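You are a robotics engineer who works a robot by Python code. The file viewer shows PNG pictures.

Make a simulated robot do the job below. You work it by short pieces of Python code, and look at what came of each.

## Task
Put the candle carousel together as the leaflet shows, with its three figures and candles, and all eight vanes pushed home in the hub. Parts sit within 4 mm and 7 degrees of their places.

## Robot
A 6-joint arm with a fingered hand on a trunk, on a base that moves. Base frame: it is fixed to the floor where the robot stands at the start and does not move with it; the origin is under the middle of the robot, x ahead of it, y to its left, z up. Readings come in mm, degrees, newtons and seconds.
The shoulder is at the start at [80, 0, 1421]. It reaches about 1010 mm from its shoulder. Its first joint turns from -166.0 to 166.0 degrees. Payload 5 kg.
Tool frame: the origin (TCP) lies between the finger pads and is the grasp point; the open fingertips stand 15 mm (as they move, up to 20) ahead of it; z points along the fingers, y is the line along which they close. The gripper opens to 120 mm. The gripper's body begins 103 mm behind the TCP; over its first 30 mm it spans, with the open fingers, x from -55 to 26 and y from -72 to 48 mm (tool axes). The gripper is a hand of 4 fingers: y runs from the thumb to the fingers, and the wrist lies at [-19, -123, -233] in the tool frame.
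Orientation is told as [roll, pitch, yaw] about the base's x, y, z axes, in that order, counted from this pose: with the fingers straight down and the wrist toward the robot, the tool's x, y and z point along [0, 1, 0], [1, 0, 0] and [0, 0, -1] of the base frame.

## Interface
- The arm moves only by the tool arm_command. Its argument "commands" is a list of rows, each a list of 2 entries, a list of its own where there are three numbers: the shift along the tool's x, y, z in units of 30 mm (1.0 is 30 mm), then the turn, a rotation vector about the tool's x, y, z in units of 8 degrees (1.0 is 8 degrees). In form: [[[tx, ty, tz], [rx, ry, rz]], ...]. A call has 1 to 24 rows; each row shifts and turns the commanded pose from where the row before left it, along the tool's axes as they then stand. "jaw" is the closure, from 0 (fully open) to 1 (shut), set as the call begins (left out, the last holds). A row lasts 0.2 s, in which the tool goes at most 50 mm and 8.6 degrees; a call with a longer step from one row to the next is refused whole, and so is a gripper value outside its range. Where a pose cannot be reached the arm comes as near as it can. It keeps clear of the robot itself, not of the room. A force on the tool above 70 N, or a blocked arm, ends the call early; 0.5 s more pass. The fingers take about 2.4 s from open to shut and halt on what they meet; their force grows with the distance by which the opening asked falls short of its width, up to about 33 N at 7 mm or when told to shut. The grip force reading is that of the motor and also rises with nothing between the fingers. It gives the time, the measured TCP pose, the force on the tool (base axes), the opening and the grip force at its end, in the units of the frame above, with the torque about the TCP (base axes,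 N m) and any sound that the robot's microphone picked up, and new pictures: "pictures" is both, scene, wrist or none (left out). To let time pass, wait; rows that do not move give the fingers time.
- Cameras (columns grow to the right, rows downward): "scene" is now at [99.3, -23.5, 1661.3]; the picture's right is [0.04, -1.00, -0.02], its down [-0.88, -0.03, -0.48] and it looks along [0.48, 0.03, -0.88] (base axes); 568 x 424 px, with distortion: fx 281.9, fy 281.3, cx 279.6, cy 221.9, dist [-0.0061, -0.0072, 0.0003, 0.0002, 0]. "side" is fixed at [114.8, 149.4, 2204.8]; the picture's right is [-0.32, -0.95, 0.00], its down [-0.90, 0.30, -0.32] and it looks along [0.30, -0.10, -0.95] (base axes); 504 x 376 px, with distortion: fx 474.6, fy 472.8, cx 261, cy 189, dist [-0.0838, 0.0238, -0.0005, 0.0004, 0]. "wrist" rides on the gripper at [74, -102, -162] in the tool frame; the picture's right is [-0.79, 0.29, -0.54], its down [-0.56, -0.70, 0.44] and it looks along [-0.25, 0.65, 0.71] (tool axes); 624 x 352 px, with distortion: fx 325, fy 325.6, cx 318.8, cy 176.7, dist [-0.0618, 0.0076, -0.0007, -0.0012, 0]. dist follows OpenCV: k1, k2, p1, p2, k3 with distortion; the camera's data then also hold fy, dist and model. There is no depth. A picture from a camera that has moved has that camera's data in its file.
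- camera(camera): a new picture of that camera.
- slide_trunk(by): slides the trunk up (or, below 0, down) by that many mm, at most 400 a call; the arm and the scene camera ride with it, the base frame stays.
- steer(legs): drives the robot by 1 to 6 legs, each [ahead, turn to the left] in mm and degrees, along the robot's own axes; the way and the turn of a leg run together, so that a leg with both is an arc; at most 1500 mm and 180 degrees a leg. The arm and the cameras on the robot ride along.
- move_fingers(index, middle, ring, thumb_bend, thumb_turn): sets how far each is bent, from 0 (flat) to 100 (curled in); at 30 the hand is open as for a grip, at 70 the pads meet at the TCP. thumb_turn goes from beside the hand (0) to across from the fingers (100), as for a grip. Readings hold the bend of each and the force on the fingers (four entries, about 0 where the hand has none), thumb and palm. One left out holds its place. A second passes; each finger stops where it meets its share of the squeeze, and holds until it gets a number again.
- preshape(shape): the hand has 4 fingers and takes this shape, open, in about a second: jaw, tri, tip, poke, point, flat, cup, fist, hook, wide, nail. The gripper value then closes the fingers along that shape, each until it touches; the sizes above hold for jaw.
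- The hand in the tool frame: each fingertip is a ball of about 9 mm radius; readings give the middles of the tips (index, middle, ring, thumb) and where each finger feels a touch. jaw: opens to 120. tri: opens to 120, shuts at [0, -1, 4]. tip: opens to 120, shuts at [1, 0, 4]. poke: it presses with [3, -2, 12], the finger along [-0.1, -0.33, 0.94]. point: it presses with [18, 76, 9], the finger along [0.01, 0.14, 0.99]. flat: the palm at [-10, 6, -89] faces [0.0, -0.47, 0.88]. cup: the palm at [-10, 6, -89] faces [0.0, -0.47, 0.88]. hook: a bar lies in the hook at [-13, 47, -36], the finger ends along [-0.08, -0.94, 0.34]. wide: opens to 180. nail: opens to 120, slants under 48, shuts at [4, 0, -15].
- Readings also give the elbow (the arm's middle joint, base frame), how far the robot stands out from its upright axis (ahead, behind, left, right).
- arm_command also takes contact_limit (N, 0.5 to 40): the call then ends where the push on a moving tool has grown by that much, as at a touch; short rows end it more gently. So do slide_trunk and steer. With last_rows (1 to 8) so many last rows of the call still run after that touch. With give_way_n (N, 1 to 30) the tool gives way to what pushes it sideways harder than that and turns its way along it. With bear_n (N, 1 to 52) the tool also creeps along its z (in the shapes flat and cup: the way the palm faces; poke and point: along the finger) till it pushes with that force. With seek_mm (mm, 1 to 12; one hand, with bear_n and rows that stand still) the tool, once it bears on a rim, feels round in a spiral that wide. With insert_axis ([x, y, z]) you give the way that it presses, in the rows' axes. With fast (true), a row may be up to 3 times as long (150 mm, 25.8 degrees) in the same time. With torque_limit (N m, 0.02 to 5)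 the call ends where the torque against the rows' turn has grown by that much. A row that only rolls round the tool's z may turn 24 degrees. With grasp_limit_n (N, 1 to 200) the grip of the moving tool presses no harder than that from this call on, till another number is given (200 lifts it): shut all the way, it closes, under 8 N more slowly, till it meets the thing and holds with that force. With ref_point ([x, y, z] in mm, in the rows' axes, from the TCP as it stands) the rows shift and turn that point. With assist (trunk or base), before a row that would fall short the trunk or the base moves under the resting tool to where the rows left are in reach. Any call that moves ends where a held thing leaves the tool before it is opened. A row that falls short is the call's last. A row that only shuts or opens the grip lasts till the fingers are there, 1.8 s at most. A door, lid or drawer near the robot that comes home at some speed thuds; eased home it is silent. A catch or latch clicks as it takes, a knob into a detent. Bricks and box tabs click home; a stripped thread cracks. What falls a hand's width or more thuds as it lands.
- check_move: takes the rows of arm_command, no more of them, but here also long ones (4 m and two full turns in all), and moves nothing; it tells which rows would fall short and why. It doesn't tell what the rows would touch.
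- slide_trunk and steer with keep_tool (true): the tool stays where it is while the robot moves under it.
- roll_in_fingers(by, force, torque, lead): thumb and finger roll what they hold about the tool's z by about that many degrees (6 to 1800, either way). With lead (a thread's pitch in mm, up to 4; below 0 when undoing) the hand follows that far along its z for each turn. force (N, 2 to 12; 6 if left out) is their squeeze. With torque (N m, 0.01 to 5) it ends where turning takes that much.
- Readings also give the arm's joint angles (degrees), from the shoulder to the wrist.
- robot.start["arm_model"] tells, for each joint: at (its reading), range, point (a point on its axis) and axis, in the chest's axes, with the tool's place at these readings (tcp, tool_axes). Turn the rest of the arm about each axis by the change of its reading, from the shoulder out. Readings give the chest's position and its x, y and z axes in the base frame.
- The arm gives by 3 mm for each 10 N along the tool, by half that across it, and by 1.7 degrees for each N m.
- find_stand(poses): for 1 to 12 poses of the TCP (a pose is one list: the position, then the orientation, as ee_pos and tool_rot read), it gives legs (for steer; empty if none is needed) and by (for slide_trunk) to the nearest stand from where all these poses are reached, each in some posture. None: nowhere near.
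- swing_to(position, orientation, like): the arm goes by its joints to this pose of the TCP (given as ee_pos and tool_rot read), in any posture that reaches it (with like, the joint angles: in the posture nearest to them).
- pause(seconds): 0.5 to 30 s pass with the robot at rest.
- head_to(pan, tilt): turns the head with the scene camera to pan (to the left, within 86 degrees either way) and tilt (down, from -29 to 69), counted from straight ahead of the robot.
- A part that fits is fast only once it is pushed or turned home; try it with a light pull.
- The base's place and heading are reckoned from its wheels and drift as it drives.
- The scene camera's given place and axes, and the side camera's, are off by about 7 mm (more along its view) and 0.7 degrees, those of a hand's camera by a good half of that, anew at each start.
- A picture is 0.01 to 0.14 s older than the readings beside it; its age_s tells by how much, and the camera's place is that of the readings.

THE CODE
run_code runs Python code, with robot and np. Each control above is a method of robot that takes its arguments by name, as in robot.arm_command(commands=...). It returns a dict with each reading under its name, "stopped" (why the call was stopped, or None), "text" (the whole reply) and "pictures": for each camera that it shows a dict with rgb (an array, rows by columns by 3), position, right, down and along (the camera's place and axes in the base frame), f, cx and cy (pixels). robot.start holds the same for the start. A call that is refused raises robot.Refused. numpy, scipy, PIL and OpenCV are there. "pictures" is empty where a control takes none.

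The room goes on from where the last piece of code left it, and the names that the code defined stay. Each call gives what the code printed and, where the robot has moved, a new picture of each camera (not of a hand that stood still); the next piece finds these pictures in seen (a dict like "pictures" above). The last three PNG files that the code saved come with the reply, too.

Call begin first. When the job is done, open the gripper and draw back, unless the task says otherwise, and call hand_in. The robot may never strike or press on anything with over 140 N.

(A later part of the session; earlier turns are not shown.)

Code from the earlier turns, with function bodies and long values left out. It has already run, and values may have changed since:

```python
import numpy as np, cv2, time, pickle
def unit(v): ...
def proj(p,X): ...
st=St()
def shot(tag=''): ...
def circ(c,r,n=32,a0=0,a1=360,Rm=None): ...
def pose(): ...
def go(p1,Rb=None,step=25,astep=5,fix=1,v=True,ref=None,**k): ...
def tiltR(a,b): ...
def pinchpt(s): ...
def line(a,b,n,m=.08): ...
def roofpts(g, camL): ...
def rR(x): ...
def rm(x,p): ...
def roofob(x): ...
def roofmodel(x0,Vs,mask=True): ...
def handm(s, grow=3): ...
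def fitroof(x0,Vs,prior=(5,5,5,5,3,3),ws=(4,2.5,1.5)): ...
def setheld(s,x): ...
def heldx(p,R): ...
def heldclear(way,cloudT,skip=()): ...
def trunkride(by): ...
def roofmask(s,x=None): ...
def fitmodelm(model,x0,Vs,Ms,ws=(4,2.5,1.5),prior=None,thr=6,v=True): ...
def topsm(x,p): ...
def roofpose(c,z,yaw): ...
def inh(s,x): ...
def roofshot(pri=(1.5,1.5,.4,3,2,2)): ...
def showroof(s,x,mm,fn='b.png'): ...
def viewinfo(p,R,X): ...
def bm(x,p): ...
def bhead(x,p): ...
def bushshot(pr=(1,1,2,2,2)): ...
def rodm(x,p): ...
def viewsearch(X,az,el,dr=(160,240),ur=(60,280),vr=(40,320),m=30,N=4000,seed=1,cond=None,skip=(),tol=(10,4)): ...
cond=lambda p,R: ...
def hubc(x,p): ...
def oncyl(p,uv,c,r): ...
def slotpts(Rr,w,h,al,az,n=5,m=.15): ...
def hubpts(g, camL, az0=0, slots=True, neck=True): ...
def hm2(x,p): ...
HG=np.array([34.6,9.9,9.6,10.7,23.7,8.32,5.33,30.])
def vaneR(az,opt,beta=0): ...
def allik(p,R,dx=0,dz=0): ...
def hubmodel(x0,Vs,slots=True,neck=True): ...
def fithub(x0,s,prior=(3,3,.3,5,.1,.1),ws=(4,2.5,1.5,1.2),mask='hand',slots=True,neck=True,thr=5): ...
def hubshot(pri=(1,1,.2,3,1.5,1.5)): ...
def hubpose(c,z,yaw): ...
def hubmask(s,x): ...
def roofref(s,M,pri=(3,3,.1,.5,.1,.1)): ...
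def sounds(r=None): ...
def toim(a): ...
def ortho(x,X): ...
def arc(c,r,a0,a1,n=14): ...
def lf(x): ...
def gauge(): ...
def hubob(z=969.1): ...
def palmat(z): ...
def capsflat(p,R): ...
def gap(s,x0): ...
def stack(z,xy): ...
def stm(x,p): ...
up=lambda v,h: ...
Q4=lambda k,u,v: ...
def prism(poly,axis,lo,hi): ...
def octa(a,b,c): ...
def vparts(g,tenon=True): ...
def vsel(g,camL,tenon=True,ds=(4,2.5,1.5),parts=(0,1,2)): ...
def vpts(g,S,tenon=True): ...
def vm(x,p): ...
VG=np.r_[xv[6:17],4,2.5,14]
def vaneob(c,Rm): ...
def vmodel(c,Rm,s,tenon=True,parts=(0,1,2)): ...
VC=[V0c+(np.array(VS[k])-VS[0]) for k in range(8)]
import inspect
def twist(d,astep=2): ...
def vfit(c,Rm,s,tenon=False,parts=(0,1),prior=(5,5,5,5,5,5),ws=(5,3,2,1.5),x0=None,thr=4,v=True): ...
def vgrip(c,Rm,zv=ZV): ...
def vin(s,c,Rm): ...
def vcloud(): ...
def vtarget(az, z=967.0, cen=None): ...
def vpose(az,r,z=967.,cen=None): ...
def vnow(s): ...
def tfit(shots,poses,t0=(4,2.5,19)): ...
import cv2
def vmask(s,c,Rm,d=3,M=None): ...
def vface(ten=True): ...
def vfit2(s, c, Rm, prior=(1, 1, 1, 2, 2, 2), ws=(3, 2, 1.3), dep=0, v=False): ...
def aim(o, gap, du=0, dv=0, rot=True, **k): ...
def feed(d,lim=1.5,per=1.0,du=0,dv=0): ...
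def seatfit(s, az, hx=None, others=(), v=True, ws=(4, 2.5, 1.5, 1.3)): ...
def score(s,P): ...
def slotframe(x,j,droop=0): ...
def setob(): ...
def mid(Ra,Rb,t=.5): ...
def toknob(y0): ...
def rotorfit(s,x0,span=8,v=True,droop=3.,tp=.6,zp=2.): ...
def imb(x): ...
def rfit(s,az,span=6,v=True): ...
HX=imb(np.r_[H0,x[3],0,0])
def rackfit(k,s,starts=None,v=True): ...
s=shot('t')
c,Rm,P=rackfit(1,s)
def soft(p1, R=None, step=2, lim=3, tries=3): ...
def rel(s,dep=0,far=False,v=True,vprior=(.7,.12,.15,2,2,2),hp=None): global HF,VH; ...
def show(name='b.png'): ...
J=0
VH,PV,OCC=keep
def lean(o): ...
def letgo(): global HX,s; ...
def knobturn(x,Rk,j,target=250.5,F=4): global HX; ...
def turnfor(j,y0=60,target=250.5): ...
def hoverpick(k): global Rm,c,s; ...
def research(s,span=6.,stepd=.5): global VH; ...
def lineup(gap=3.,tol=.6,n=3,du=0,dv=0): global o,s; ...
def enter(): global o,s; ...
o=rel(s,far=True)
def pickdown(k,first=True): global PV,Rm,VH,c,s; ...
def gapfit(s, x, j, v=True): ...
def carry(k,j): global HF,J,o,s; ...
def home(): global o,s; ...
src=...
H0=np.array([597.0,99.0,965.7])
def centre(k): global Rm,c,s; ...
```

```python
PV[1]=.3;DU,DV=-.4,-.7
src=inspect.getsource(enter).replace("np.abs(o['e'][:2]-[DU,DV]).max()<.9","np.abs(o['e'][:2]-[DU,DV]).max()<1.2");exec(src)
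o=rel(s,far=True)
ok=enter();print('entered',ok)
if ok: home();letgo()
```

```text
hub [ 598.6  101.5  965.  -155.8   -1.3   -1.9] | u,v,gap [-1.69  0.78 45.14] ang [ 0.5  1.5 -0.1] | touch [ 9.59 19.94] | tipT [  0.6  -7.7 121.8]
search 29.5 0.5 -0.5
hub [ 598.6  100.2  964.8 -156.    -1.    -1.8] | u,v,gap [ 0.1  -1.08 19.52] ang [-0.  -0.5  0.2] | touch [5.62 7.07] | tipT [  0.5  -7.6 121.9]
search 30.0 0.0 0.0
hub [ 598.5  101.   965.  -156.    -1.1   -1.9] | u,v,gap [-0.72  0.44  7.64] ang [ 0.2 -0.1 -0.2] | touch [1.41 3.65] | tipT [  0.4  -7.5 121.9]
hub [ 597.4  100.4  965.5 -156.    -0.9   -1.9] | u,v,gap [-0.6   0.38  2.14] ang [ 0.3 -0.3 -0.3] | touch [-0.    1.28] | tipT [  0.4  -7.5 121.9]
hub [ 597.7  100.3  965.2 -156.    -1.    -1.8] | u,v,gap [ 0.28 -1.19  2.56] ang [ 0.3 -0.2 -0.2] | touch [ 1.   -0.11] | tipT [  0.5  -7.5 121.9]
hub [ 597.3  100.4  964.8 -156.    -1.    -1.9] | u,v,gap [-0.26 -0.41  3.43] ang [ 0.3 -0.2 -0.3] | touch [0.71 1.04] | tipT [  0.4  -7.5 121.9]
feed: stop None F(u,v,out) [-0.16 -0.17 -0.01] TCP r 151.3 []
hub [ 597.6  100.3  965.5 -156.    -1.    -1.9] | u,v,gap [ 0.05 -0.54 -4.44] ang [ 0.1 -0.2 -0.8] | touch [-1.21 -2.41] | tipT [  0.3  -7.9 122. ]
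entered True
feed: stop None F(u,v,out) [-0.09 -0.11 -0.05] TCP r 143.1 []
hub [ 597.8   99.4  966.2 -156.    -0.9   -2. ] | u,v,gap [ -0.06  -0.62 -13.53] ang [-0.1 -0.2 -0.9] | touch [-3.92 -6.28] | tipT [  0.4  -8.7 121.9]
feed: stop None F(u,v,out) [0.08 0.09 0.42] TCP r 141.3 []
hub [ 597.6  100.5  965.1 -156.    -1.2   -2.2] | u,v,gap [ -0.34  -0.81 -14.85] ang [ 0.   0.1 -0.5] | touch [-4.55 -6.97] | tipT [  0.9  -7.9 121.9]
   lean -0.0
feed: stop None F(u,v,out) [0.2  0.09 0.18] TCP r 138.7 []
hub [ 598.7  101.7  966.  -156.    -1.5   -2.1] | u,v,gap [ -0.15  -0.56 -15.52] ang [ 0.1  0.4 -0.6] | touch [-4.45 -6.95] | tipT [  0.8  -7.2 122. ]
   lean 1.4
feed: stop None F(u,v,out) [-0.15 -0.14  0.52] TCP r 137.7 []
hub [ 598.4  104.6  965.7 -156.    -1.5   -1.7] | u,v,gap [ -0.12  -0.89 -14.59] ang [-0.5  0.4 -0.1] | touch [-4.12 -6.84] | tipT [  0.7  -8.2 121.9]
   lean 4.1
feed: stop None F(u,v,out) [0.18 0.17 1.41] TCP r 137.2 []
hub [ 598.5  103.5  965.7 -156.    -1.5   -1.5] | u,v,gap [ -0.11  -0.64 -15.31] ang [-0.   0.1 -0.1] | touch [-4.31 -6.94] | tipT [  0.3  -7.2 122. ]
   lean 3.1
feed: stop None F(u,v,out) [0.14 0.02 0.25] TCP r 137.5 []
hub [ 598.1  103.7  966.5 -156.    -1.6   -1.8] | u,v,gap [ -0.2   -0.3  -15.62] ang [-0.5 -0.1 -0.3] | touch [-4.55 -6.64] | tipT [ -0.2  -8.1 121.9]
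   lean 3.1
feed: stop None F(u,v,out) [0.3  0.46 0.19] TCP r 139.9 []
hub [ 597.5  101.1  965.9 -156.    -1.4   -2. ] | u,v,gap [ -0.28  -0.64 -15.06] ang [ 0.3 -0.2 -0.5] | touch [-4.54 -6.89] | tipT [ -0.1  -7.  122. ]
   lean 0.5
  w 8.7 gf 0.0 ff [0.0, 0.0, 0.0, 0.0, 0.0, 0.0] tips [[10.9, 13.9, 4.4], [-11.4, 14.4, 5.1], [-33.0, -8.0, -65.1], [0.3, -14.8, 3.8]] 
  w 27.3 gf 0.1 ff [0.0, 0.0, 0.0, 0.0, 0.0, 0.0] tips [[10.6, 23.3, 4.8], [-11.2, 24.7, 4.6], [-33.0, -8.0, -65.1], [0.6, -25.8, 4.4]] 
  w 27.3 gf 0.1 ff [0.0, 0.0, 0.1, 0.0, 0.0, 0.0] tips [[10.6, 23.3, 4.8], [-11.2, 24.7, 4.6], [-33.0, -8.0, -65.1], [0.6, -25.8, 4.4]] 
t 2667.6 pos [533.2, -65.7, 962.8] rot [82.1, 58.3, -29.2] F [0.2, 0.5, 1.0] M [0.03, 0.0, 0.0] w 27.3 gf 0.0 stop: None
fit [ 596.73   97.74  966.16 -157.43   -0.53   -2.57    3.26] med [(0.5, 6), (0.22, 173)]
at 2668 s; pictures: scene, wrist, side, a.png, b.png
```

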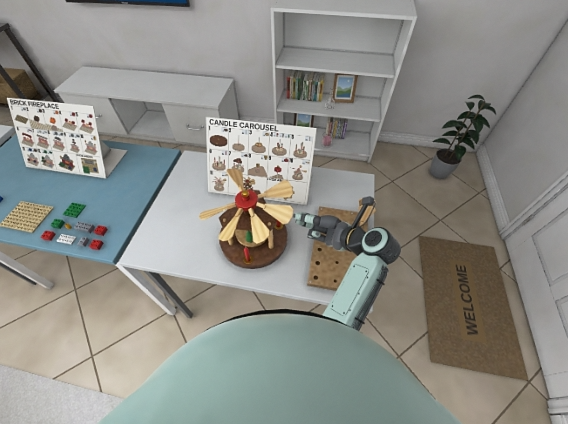

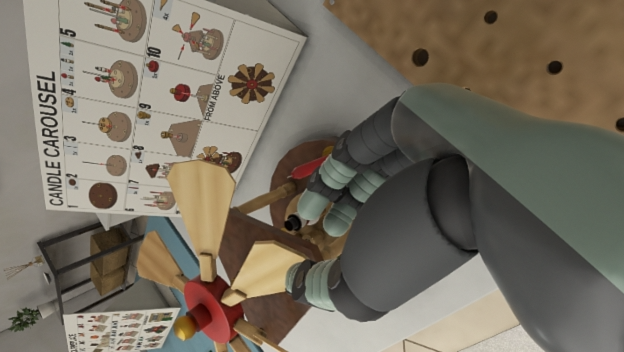

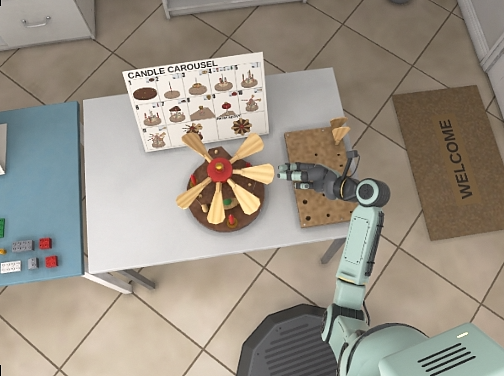

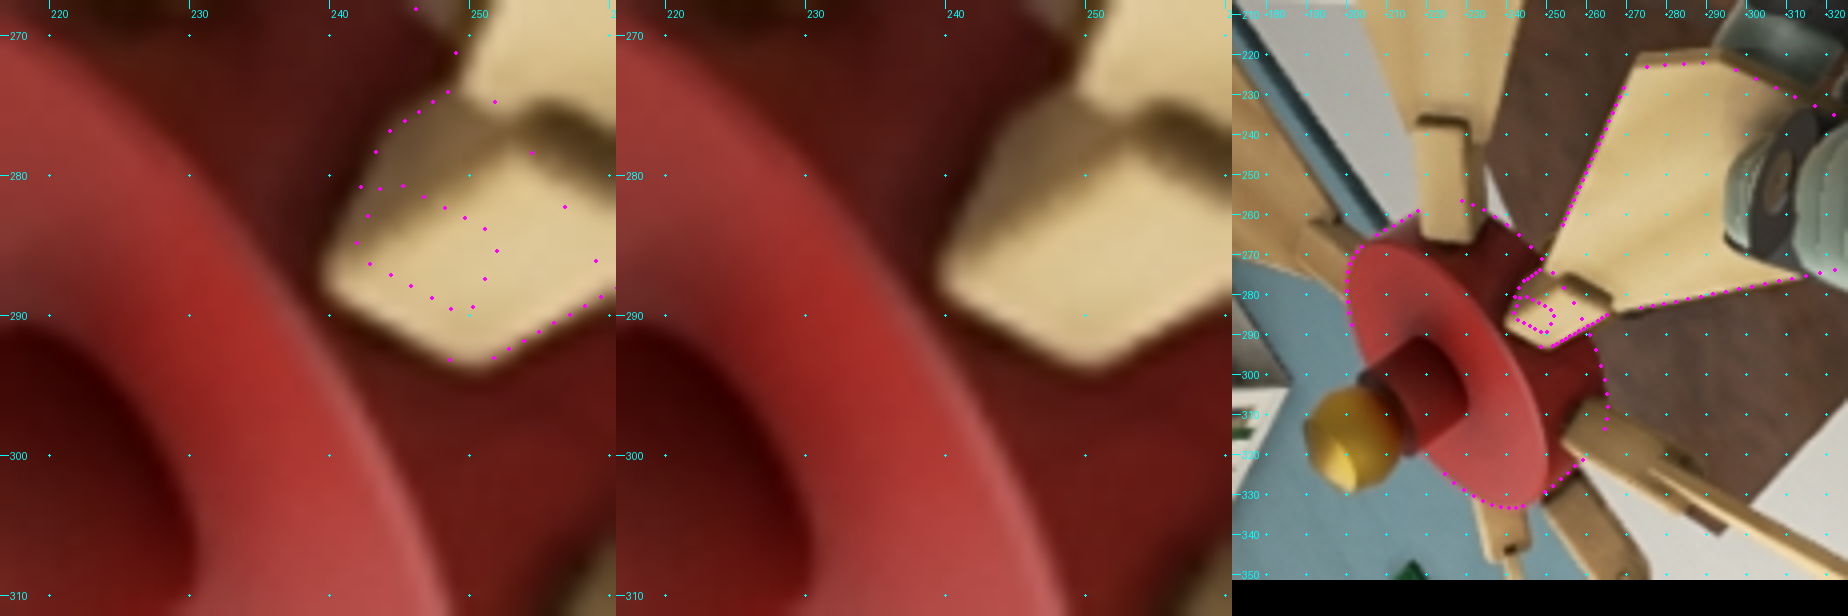

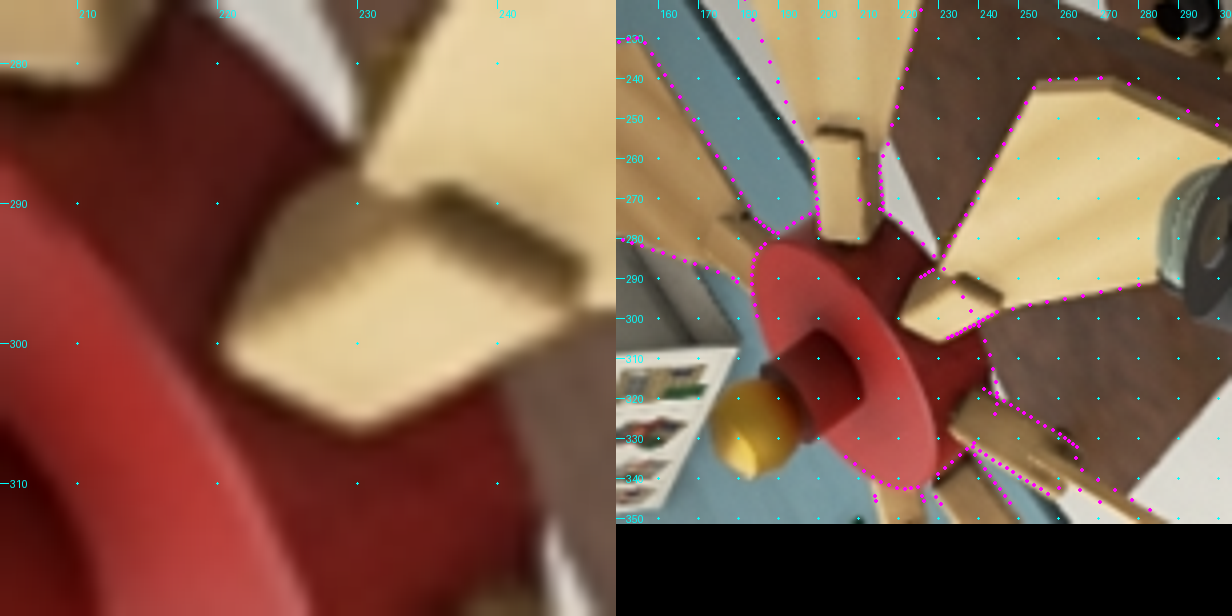

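```python
def rotorfit(s,x0,span=8,v=True,droop=3.,tp=.05,zp=2.):
    x0=np.array(x0,float);H=handm(s)>0
    def masks(x,d):
        MV=np.zeros((352,624),np.uint8);dc=unit((s['position']-x[:3])*[1,1,0])
        for j in OCC:
            cj,Rj=slotframe(x,j,droop)
            if Rj[:,2]@dc>0.05: MV|=vmask(s,cj,Rj,d)
        return (H&(MV==0)).astype(np.uint8)
    m0=hubmodel(x0,[s],False,False)
    x=fitmodelm(m0,x0,[s],[masks(x0,5)],ws=(6,4,2.5,1.5),prior=(1.5,1.5,zp,.01,.02,.02),thr=5,v=False)
    hm=np.zeros((352,624),np.uint8);Xh=np.vstack([circ(x[:3]+[0,0,dz],r,16)[0] for dz,r in((10,36),(40,10))]);cv2.fillConvexPoly(hm,cv2.convexHull(np.round(proj(s,Xh)).astype(np.int32)),1)
    L=[];J=[]
    for j in OCC:
        c,Rm=slotframe(x,j,droop);cam=Rm.T@(s['position']-c);S=vsel(VG,cam,True,ds=(5,2,3),parts=(0,1));X,T=vpts(VG,S);k=X[:,2]>2;X,T=X[k],T[k]
        uv=proj(s,X@Rm.T+c);k=(uv[:,0]>4)&(uv[:,0]<619)&(uv[:,1]>4)&(uv[:,1]<347);u=np.clip(uv.astype(int),0,[623,351]);k&=H[u[:,1],u[:,0]]&(hm[u[:,1],u[:,0]]==0)
        if k.sum(): L.append((X[k],T[k]));J.append(j)
    def mv(x,dr):
        XX=[np.zeros((0,3))];TT=[np.zeros((0,3))]
        for j,(X,T) in zip(J,L):
            c,Rm=slotframe(x,j,dr);XX.append(X@Rm.T+c+Rm[:,2]*1.);TT.append(T@Rm.T)
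        return np.vstack(XX),np.vstack(TT)
    ca=np.degrees(np.arctan2(*(s['position']-x[:3])[[1,0]]));fr=[k for k in range(8) if k not in OCC and abs((x[3]+45*k-ca+180)%360-180)<58]
    def msl(x):
        if not fr: return np.zeros((0,3))
        return np.vstack([slotpts(HG[0],HG[5],HG[6],HG[7],x[3]+45*k)[0] for k in fr])@tiltR(x[4],x[5]).T+x[:3]
    das=np.arange(-span,span+.1,.5);sc=[]
    for da in das:
        y=x.copy();y[3]+=da;sc.append(score(s,np.vstack([mv(y,droop)[0],msl(y)])))
    x[3]+=das[int(np.argmax(sc))]
    mh=hubmodel(x,[s],fr if fr else False,False);s2=dict(s)
    def m(x,p): return mh(x[:6],p) if p is s else mv(x,x[6])
    Vs=[s];Ms=[masks(x,3)]
    if sum(len(a[0]) for a in L)>8: Vs.append(s2);Ms.append(H.astype(np.uint8))
    x=fitmodelm(m,np.r_[x,droop],Vs,Ms,ws=(3,2,1.5,1.2),prior=(2,2,zp,3,tp,tp,.5),thr=5,v=v)
    return x[:6],np.vstack([m(x,p)[0] for p in Vs])
def rfit(s,az,span=6,v=True):
    x,P=rotorfit(s,imb(np.r_[H0,az,0,0]),span=span,zp=.03,tp=.5,v=v)
    assert np.linalg.norm(x[:3]-H0)<5,'rotor fit off';return x,P
turnfor(3,y0=59)
print('slot faces',(HX[3]+135)%360)
assert 245<(HX[3]+135)%360<256
hoverpick(6);centre(6)
```

```text
[529.38 -77.89 969.64] [ 82.15  58.39 -29.3 ] clear (24.5, 'f1', 'rv1') ikerr 0.0 jump 1 [ 33.16   8.5    0.   103.75  53.16 -93.75  74.8 ]
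[ 528.31  -80.69 1023.64] [ 65.18  42.05 -27.18] clear (29.5, 'f1', 'rv1') ikerr 0.0 jump 4 [  31.56   15.99    0.    108.64   49.   -103.87   60.65]
[ 590.  -40. 1058.] [ 0.05 -2.86 18.09] clear (45.4, 'f1', 'rv1') ikerr 0.0 jump 5 [   9.34   27.18    0.    114.24   17.4  -104.38  -18.26]
t 2681.7 pos [590.8, -40.1, 1058.3] rot [-0.1, -2.8, 17.9] F [0.8, -0.6, 0.5] M [0.0, 0.0, 0.02] w 27.3 gf 0.1 stop: None
  w 36.5 gf 0.0 ff [0.0, 0.1, 0.0, 0.0, 0.0, 0.1] tips [[1.5, 27.1, 5.6], [-11.1, -4.2, -54.6], [-32.7, -8.6, -65.1], [0.3, -28.0, 2.6]] 
[ 597.   97. 1050.] [ 0.05 -2.86 57.09] clear (34.2, 'f0', 'hub') ikerr 0.0 jump 4 [   2.26   32.43    0.    103.22   35.8  -108.5   -40.05]
t 2689.9 pos [596.2, 95.5, 1049.7] rot [-0.2, -2.5, 57.0] F [-0.4, -0.1, 0.5] M [0.01, -0.02, 0.03] w 36.5 gf 0.0 stop: None
fit [ 597.22   99.43  965.73 -156.88   -0.53   -1.67    2.24] med [(0.2, 27), (0.24, 216)]
  w 24.9 gf 0.1 ff [0.0, 0.1, 0.0, 0.0, 0.0, 0.0] tips [[1.5, 22.5, 4.7], [-11.0, -5.4, -56.7], [-33.4, -8.5, -65.9], [-0.1, -24.3, 4.1]] 
  w 17.9 gf 4.0 ff [4.4, 0.1, 0.0, 0.0, 4.4, 0.0] tips [[2.2, 17.5, 4.9], [-10.7, -3.9, -60.4], [-33.3, -8.1, -70.7], [0.2, -19.2, 3.5]] [[-0.3, 9.8, 5.3], None, None, [0.9, -12.0, 3.0]]
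  w 16.4 gf 3.7 ff [4.8, 0.1, 0.1, 0.0, 5.1, 0.0] tips [[1.6, 16.0, 4.6], [-11.3, -2.3, -63.9], [-32.5, -6.7, -74.0], [-0.9, -20.5, 4.2]] [[0.1, 10.5, 5.3], None, None, [1.2, -11.3, 3.7]]
fit [ 597.36   98.87  965.74 -158.94   -0.57   -1.89    2.33] med [(0.32, 19), (0.24, 196)]
turn -85.56349299755539
t 2705.6 pos [596.1, 99.9, 1001.6] rot [0.0, -3.1, 14.3] F [-1.2, 0.5, -0.5] M [0.03, -0.02, -0.02] w 16.4 gf 4.0 stop: None
fit [ 595.87   99.59  965.73 -201.81   -1.72   -1.52    2.32] med [(0.25, 15), (0.25, 194)]
  w 16.4 gf 4.0 ff [4.6, 0.0, 0.1, 0.0, 4.7, 0.1] tips [[1.6, 16.0, 4.6], [-11.3, -2.3, -63.9], [-32.5, -6.7, -74.0], [-0.9, -20.5, 4.2]] [[0.0, 10.3, 4.5], None, None, [1.3, -11.5, 3.9]]
t 2711.5 pos [596.0, 99.0, 1001.4] rot [-0.2, -3.1, -28.1] F [-1.0, 0.1, 0.2] M [0.02, -0.01, -0.01] w 16.4 gf 3.7 stop: None
fit [ 596.8    99.34  965.74 -244.84   -2.57   -0.23    2.23] med [(0.31, 15), (0.26, 193)]
  w 16.4 gf 3.7 ff [4.6, 0.0, 0.1, 0.0, 4.7, 0.0] tips [[1.6, 16.0, 4.6], [-11.3, -2.3, -63.9], [-32.5, -6.7, -74.0], [-0.9, -20.5, 4.2]] [[-0.7, 9.6, 5.2], None, None, [1.3, -12.1, 4.1]]
  w 33.3 gf 0.0 ff [0.1, 0.0, 0.0, 0.0, 0.0, 0.0] tips [[0.4, 28.3, 6.0], [-11.8, -4.4, -55.9], [-33.0, -7.8, -65.9], [-0.6, -29.0, 4.3]] 
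t 2717.4 pos [596.5, 98.0, 1053.0] rot [-0.2, -3.1, -28.1] F [-0.1, -0.5, -0.3] M [-0.01, 0.01, -0.01] w 33.3 gf 0.1 stop: None
fit [ 597.13   98.31  965.71 -245.08   -2.55   -0.82    2.37] med [(0.4, 23), (0.21, 219)]
slot faces 249.9199499484619
[ 590.  -40. 1055.] [  0.  -3. -10.] clear (41.6, 'th', 'hub') ikerr 0.0 jump 6 [   4.09   23.92    0.    120.39   -3.53 -103.85    3.27]
[ 617.65 -170.   1020.  ] [  0.   -5.  -10.4] clear (83.0, 'f0', 'rv4') ikerr 0.0 jump 3 [ 19.33  25.06   0.   109.28   6.46 -92.17  -6.72]
[ 645.3  -305.55  954.25] [  0.   -5.  -10.4] clear (62.4, 'f0', 'vane7') ikerr 0.0 jump 5 [ 31.42  31.     0.    86.21  14.83 -77.17 -19.56]
t 2732.0 pos [646.4, -309.6, 959.3] rot [-0.4, -5.2, -10.2] F [0.0, -0.9, -0.3] M [-0.04, 0.0, 0.0] w 33.3 gf 0.0 stop: None
  w 11.1 gf 0.0 ff [0.0, 0.0, 0.1, 0.0, 0.0, 0.0] tips [[11.1, 14.9, 4.6], [-10.3, 15.1, 5.5], [-33.1, -8.3, -64.7], [0.2, -16.4, 3.4]] 
rack 6 score 25.2 off [ 0.4  1.  -0. ] top(RU,RW) [2.6 0.8] yaw -10.2
rack 6 score 28.3 off [-0.3  0.6 -0. ] top(RU,RW) [2.3 0.3] yaw -10.0
blade top in tool [-0.29 -4.98 27.37]
rack 6 score 28.4 off [-0.5  0.2 -0. ] top(RU,RW) [ 2.4 -0.2] yaw -10.3
blade top in tool [ 0.32 -0.77 28.22]
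cmd-meas [-1.59  0.84 -1.49]
at 2744 s; pictures: scene, wrist, side, b.png, a.png
```

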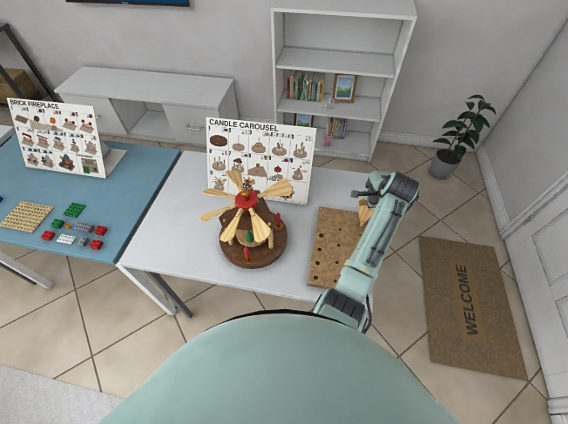

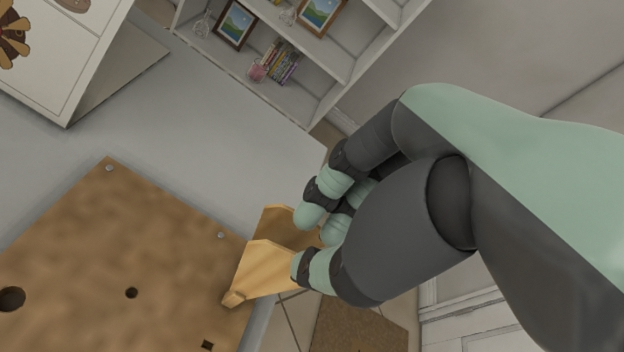

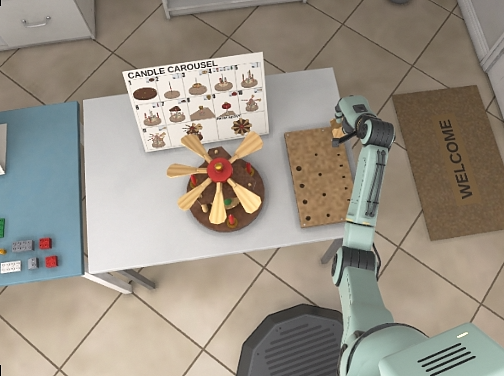

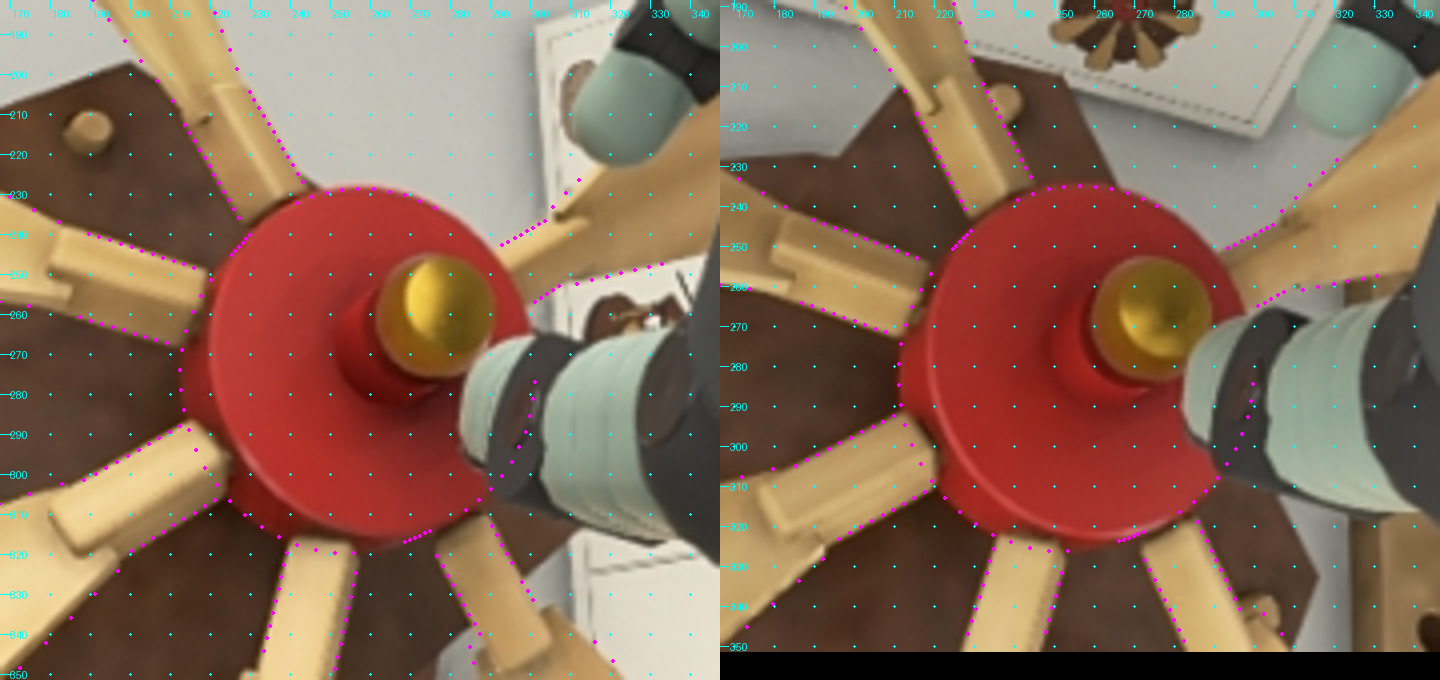

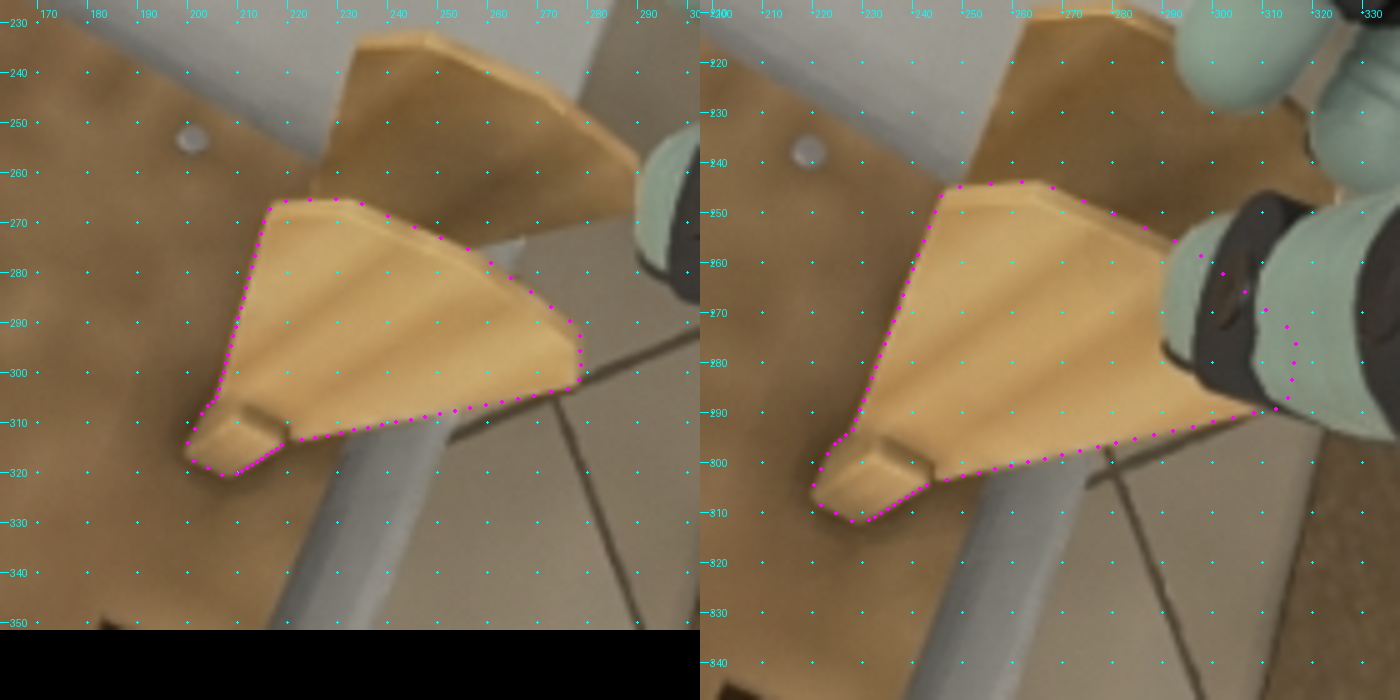

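```python
c=c+.7*(pose()[0]-s['tp'])*np.array([1,1,0])
pickdown(6);carry(6,3);show()
```

```text
to lean back by 5.3
  w 11.1 gf 0.0 ff [0.0, 0.1, 0.1, 0.0, 0.1, 0.0] tips [[11.1, 14.9, 4.6], [-10.3, 15.1, 5.5], [-33.1, -8.3, -64.7], [0.2, -16.4, 3.4]] 
rack 6 score 29.1 off [-1.6  0.5 -0. ] top(RU,RW) [-2.3 -0. ] yaw -9.7
blade at pinch in tool [1.16 3.07 4.57]
  w 0.0 gf 12.0 ff [2.5, 2.3, 0.0, 0.1, 4.8, 0.0] tips [[11.0, 8.6, 4.9], [-10.7, 9.5, 4.5], [-33.2, -8.0, -65.7], [-0.4, -8.8, 4.1]] [[10.2, 0.1, 3.7], [-11.2, 2.4, 3.1], None, [0.0, -1.4, 3.8]]
  w 0.0 gf 11.9 ff [5.8, 5.4, 0.0, 0.0, 11.1, 0.0] tips [[11.2, 7.6, 5.2], [-10.6, 9.2, 4.1], [-32.6, -5.5, -77.4], [0.2, -9.4, 2.8]] [[11.0, 2.3, 3.8], [-11.5, 1.8, 3.4], None, [0.1, -0.5, 4.5]]
[0.33 0.13 0.14]
rack 6 score 27.9 off [-1.1  0.4 -0. ] top(RU,RW) [-2.1  0.2] yaw -8.8
pinch [ 0.16 -0.11  4.4 ] tipT [ -0.25  -9.42 122.03]
held clear [(np.float64(45.1), 'vane7'), (np.float64(55.1), 'vane7'), (np.float64(56.4), 'roof'), (np.float64(36.9), 'hub')]
[ 631.91 -302.36  956.27] [  0.04  -5.   -10.38] clear (52.7, 'f1', 'vane7') ikerr 0.0 jump 4 [ 29.65  29.29   0.    89.11  12.85 -78.09 -18.18]
[ 505. -205.  982.] [ 44.41  30.53 -35.03] clear (87.0, 'f1', 'vane7') ikerr 0.0 jump 6 [  39.97   20.75    0.    103.15   36.55 -107.22   36.25]
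[ 516.22 -120.94  972.18] [ 79.42  59.37 -31.68] clear (124.8, 'f0', 'rv4') ikerr 0.0 jump 5 [ 38.34  11.05   0.   101.74  53.5  -98.83  72.73]
[528.25 -88.08 971.23] [ 79.42  59.37 -31.68] clear (95.5, 'f0', 'rv4') ikerr 0.0 jump 2 [ 33.97   9.65   0.   103.37  52.13 -95.75  75.36]
t 2775.0 pos [530.4, -89.2, 972.0] rot [79.5, 59.0, -31.5] F [-0.1, 0.5, -0.9] M [-0.01, -0.02, -0.03] w 0.0 gf 11.7 stop: None
  w 0.0 gf 11.7 ff [5.6, 5.4, 0.1, 0.0, 11.1, 0.1] tips [[11.2, 7.6, 5.2], [-10.7, 9.4, 5.4], [-32.6, -5.5, -77.4], [-1.2, -8.2, 4.6]] [[10.6, 2.6, 4.0], [-11.7, 2.7, 3.9], None, [-0.3, -0.9, 4.3]]
search 30.0 0.5 0.0
hub [ 597.6   99.5  965.1 -244.8   -2.6   -1.4] | u,v,gap [-1.54  1.28 43.15] ang [0.4 0.5 0.2] | touch [10.08 19.17] | tipT [  0.1  -8.1 122. ]
at 2775 s; pictures: scene, wrist, side, a.png, b.png
```

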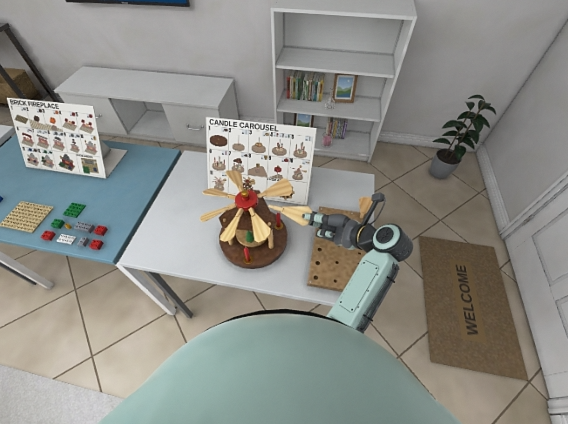

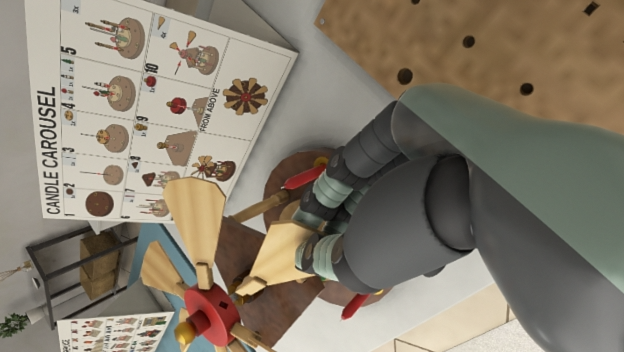

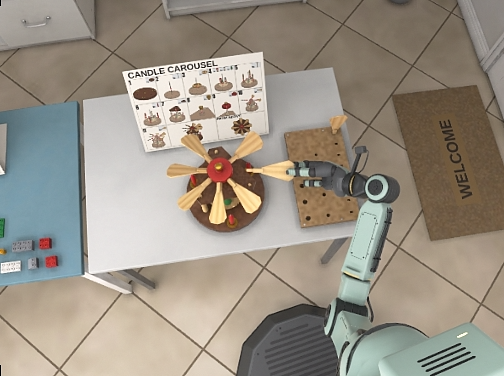

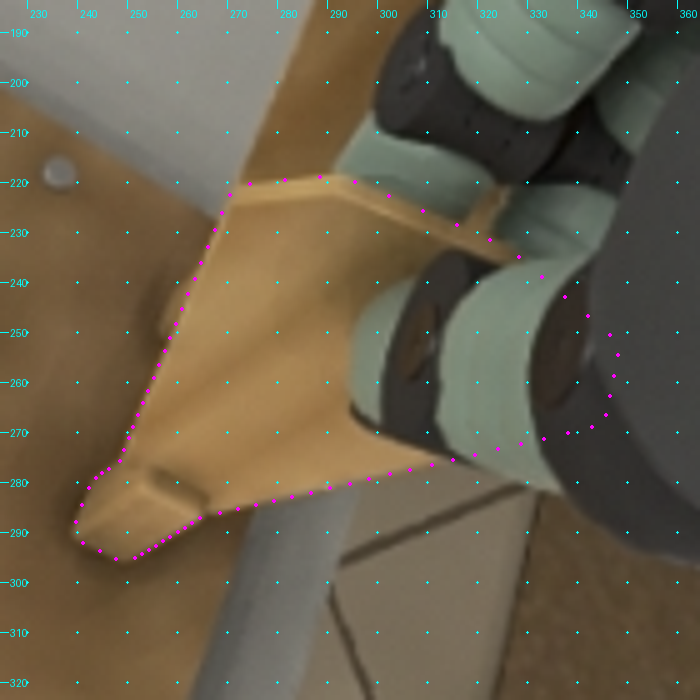

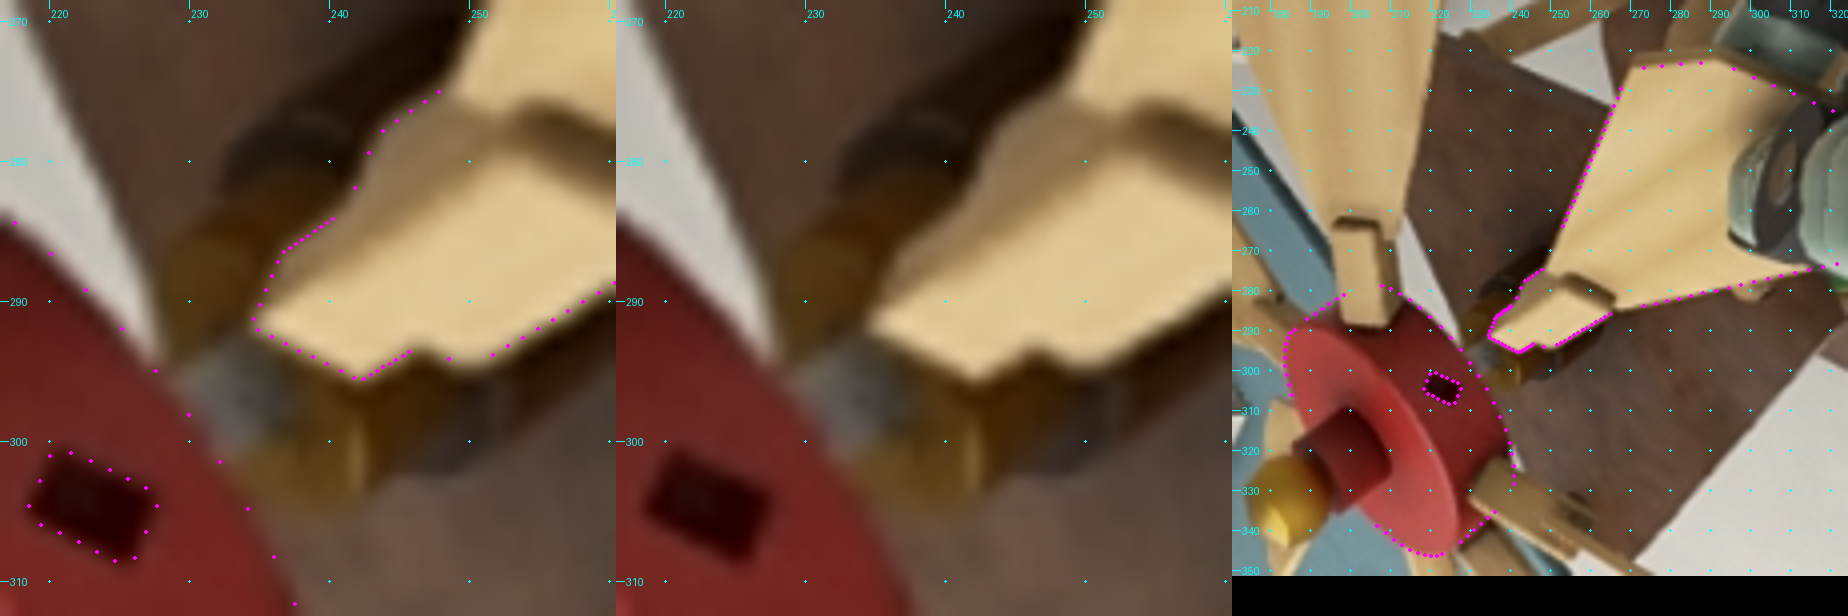

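```python
PV[1]=.2;DU,DV=-.25,-.6
o=rel(s,far=True)
ok=enter();print('entered',ok)
if ok: home();letgo()
```

```text
hub [ 597.6   99.6  965.  -244.8   -2.6   -1.4] | u,v,gap [-1.53  1.25 43.11] ang [0.3 0.6 0.4] | touch [10.08 19.12] | tipT [  0.   -8.  122.1]
search 30.0 -0.5 0.0
hub [ 597.4  100.8  964.9 -244.7   -2.4   -1.5] | u,v,gap [-0.14 -1.38 21.4 ] ang [ 0.3  0.1 -0. ] | touch [5.88 7.48] | tipT [  0.1  -8.  122.1]
search 30.0 0.0 0.0
hub [ 596.7  101.   966.4 -244.7   -2.4   -1.5] | u,v,gap [0.25 1.86 7.12] ang [ 0.4  0.1 -0.2] | touch [2.26 4.81] | tipT [  0.   -8.  122.2]
hub [ 597.8  100.5  965.  -244.7   -2.4   -1.5] | u,v,gap [-0.67 -0.22  3.17] ang [ 0.5  0.  -0.2] | touch [0.22 1.1 ] | tipT [ -0.   -7.8 122.2]
feed: stop None F(u,v,out) [-0.23  0.05 -0.33] TCP r 151.7 []
hub [ 597.5  100.6  965.5 -244.7   -2.4   -1.4] | u,v,gap [-0.58 -1.28 -4.16] ang [-0.1  0.6 -0.4] | touch [-1.75 -2.98] | tipT [  1.6  -8.6 122.1]
entered True
feed: stop None F(u,v,out) [0.06 0.11 0.06] TCP r 144.2 []
hub [ 597.   100.6  965.2 -244.7   -2.4   -1.6] | u,v,gap [ -0.57  -1.52 -11.88] ang [ 0.  -0.  -0.7] | touch [-3.99 -6.39] | tipT [  0.5  -8.3 122.1]
feed: stop None F(u,v,out) [ 0.06 -0.26  0.02] TCP r 142.7 []
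hub [ 597.7  100.9  965.3 -244.7   -2.5   -1.4] | u,v,gap [ -1.14  -1.16 -13.53] ang [0.4 0.7 1.2] | touch [-4.94 -6.71] | tipT [  2.   -7.3 122.2]
   lean 0.1
feed: stop None F(u,v,out) [ 0.03 -0.17  0.36] TCP r 139.9 []
hub [ 597.9  101.3  965.5 -244.7   -3.1   -1.3] | u,v,gap [ -0.7   -1.14 -14.63] ang [-0.3  1.2  1.4] | touch [-4.68 -6.96] | tipT [  2.6  -7.7 122.2]
   lean 0.6
feed: stop None F(u,v,out) [-0.01  0.03  0.46] TCP r 139.0 []
hub [ 597.7  101.8  966.2 -244.7   -3.1   -1.3] | u,v,gap [ -0.57  -0.84 -15.36] ang [-0.4  1.2  1.3] | touch [-4.77 -6.93] | tipT [  2.5  -7.8 122.2]
   lean 0.9
feed: stop None F(u,v,out) [0.09 0.31 0.68] TCP r 138.7 []
hub [ 598.5  101.4  966.5 -244.7   -3.3   -1.3] | u,v,gap [ -0.26  -0.53 -15.64] ang [-0.3  0.9  1.2] | touch [-4.55 -6.69] | tipT [  1.8  -7.4 122.2]
   lean 0.9
   >> stopped in row 2: the force on the tool changed by as much as was asked; the commanded pose now lies on the row's line, as far along as the tool got
feed: stop stopped in row 2: the force on the tool changed by as much as was asked; the commanded pose now lies on the row's line, as far along as the tool got F(u,v,out) [0.18 0.43 1.85] TCP r 137.8 []
hub [ 598.3  102.   966.  -244.7   -2.4   -1.1] | u,v,gap [  0.43  -0.19 -16.82] ang [ 0.5  0.8 -0.4] | touch [-4.24 -7.12] | tipT [  2.3  -6.7 122.2]
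   lean 1.4
feed: stop None F(u,v,out) [0.05 0.32 1.56] TCP r 137.5 []
hub [ 598.2  102.5  966.  -244.7   -2.8   -1. ] | u,v,gap [  0.44  -0.03 -16.51] ang [ 0.4  0.7 -0.3] | touch [-4.13 -6.76] | tipT [  1.6  -6.4 122.2]
   lean 1.8
feed: stop None F(u,v,out) [ 0.25 -0.27  0.65] TCP r 138.5 []
hub [ 597.7  101.8  966.3 -244.7   -2.8   -1.2] | u,v,gap [  0.18  -0.5  -15.66] ang [-0.1  0.7 -0.4] | touch [-4.19 -6.81] | tipT [  1.3  -7.7 122.1]
   lean 1.0
  w 9.7 gf 0.0 ff [0.0, 0.0, 0.0, 0.0, 0.0, 0.0] tips [[11.2, 14.2, 4.8], [-11.2, 14.1, 5.0], [-33.6, -8.8, -65.8], [-1.1, -14.5, 3.2]] 
  w 28.7 gf 0.0 ff [0.0, 0.0, 0.0, 0.0, 0.1, 0.0] tips [[11.1, 23.4, 4.4], [-10.5, 24.2, 5.3], [-33.6, -8.8, -65.8], [-0.4, -25.2, 3.0]] 
  w 28.7 gf 0.1 ff [0.0, 0.1, 0.1, 0.0, 0.0, 0.0] tips [[11.1, 23.4, 4.4], [-10.5, 24.2, 5.3], [-33.6, -8.8, -65.8], [-0.4, -25.2, 3.0]] 
t 2823.5 pos [536.4, -65.8, 967.1] rot [79.2, 59.5, -30.8] F [0.0, 0.0, 0.3] M [-0.04, 0.0, -0.01] w 28.7 gf 0.1 stop: None
fit [ 597.39   98.27  966.74 -247.     -2.     -1.85    3.29] med [(0.23, 27), (0.21, 205)]
at 2823 s; pictures: scene, wrist, side, a.png, b.png
```

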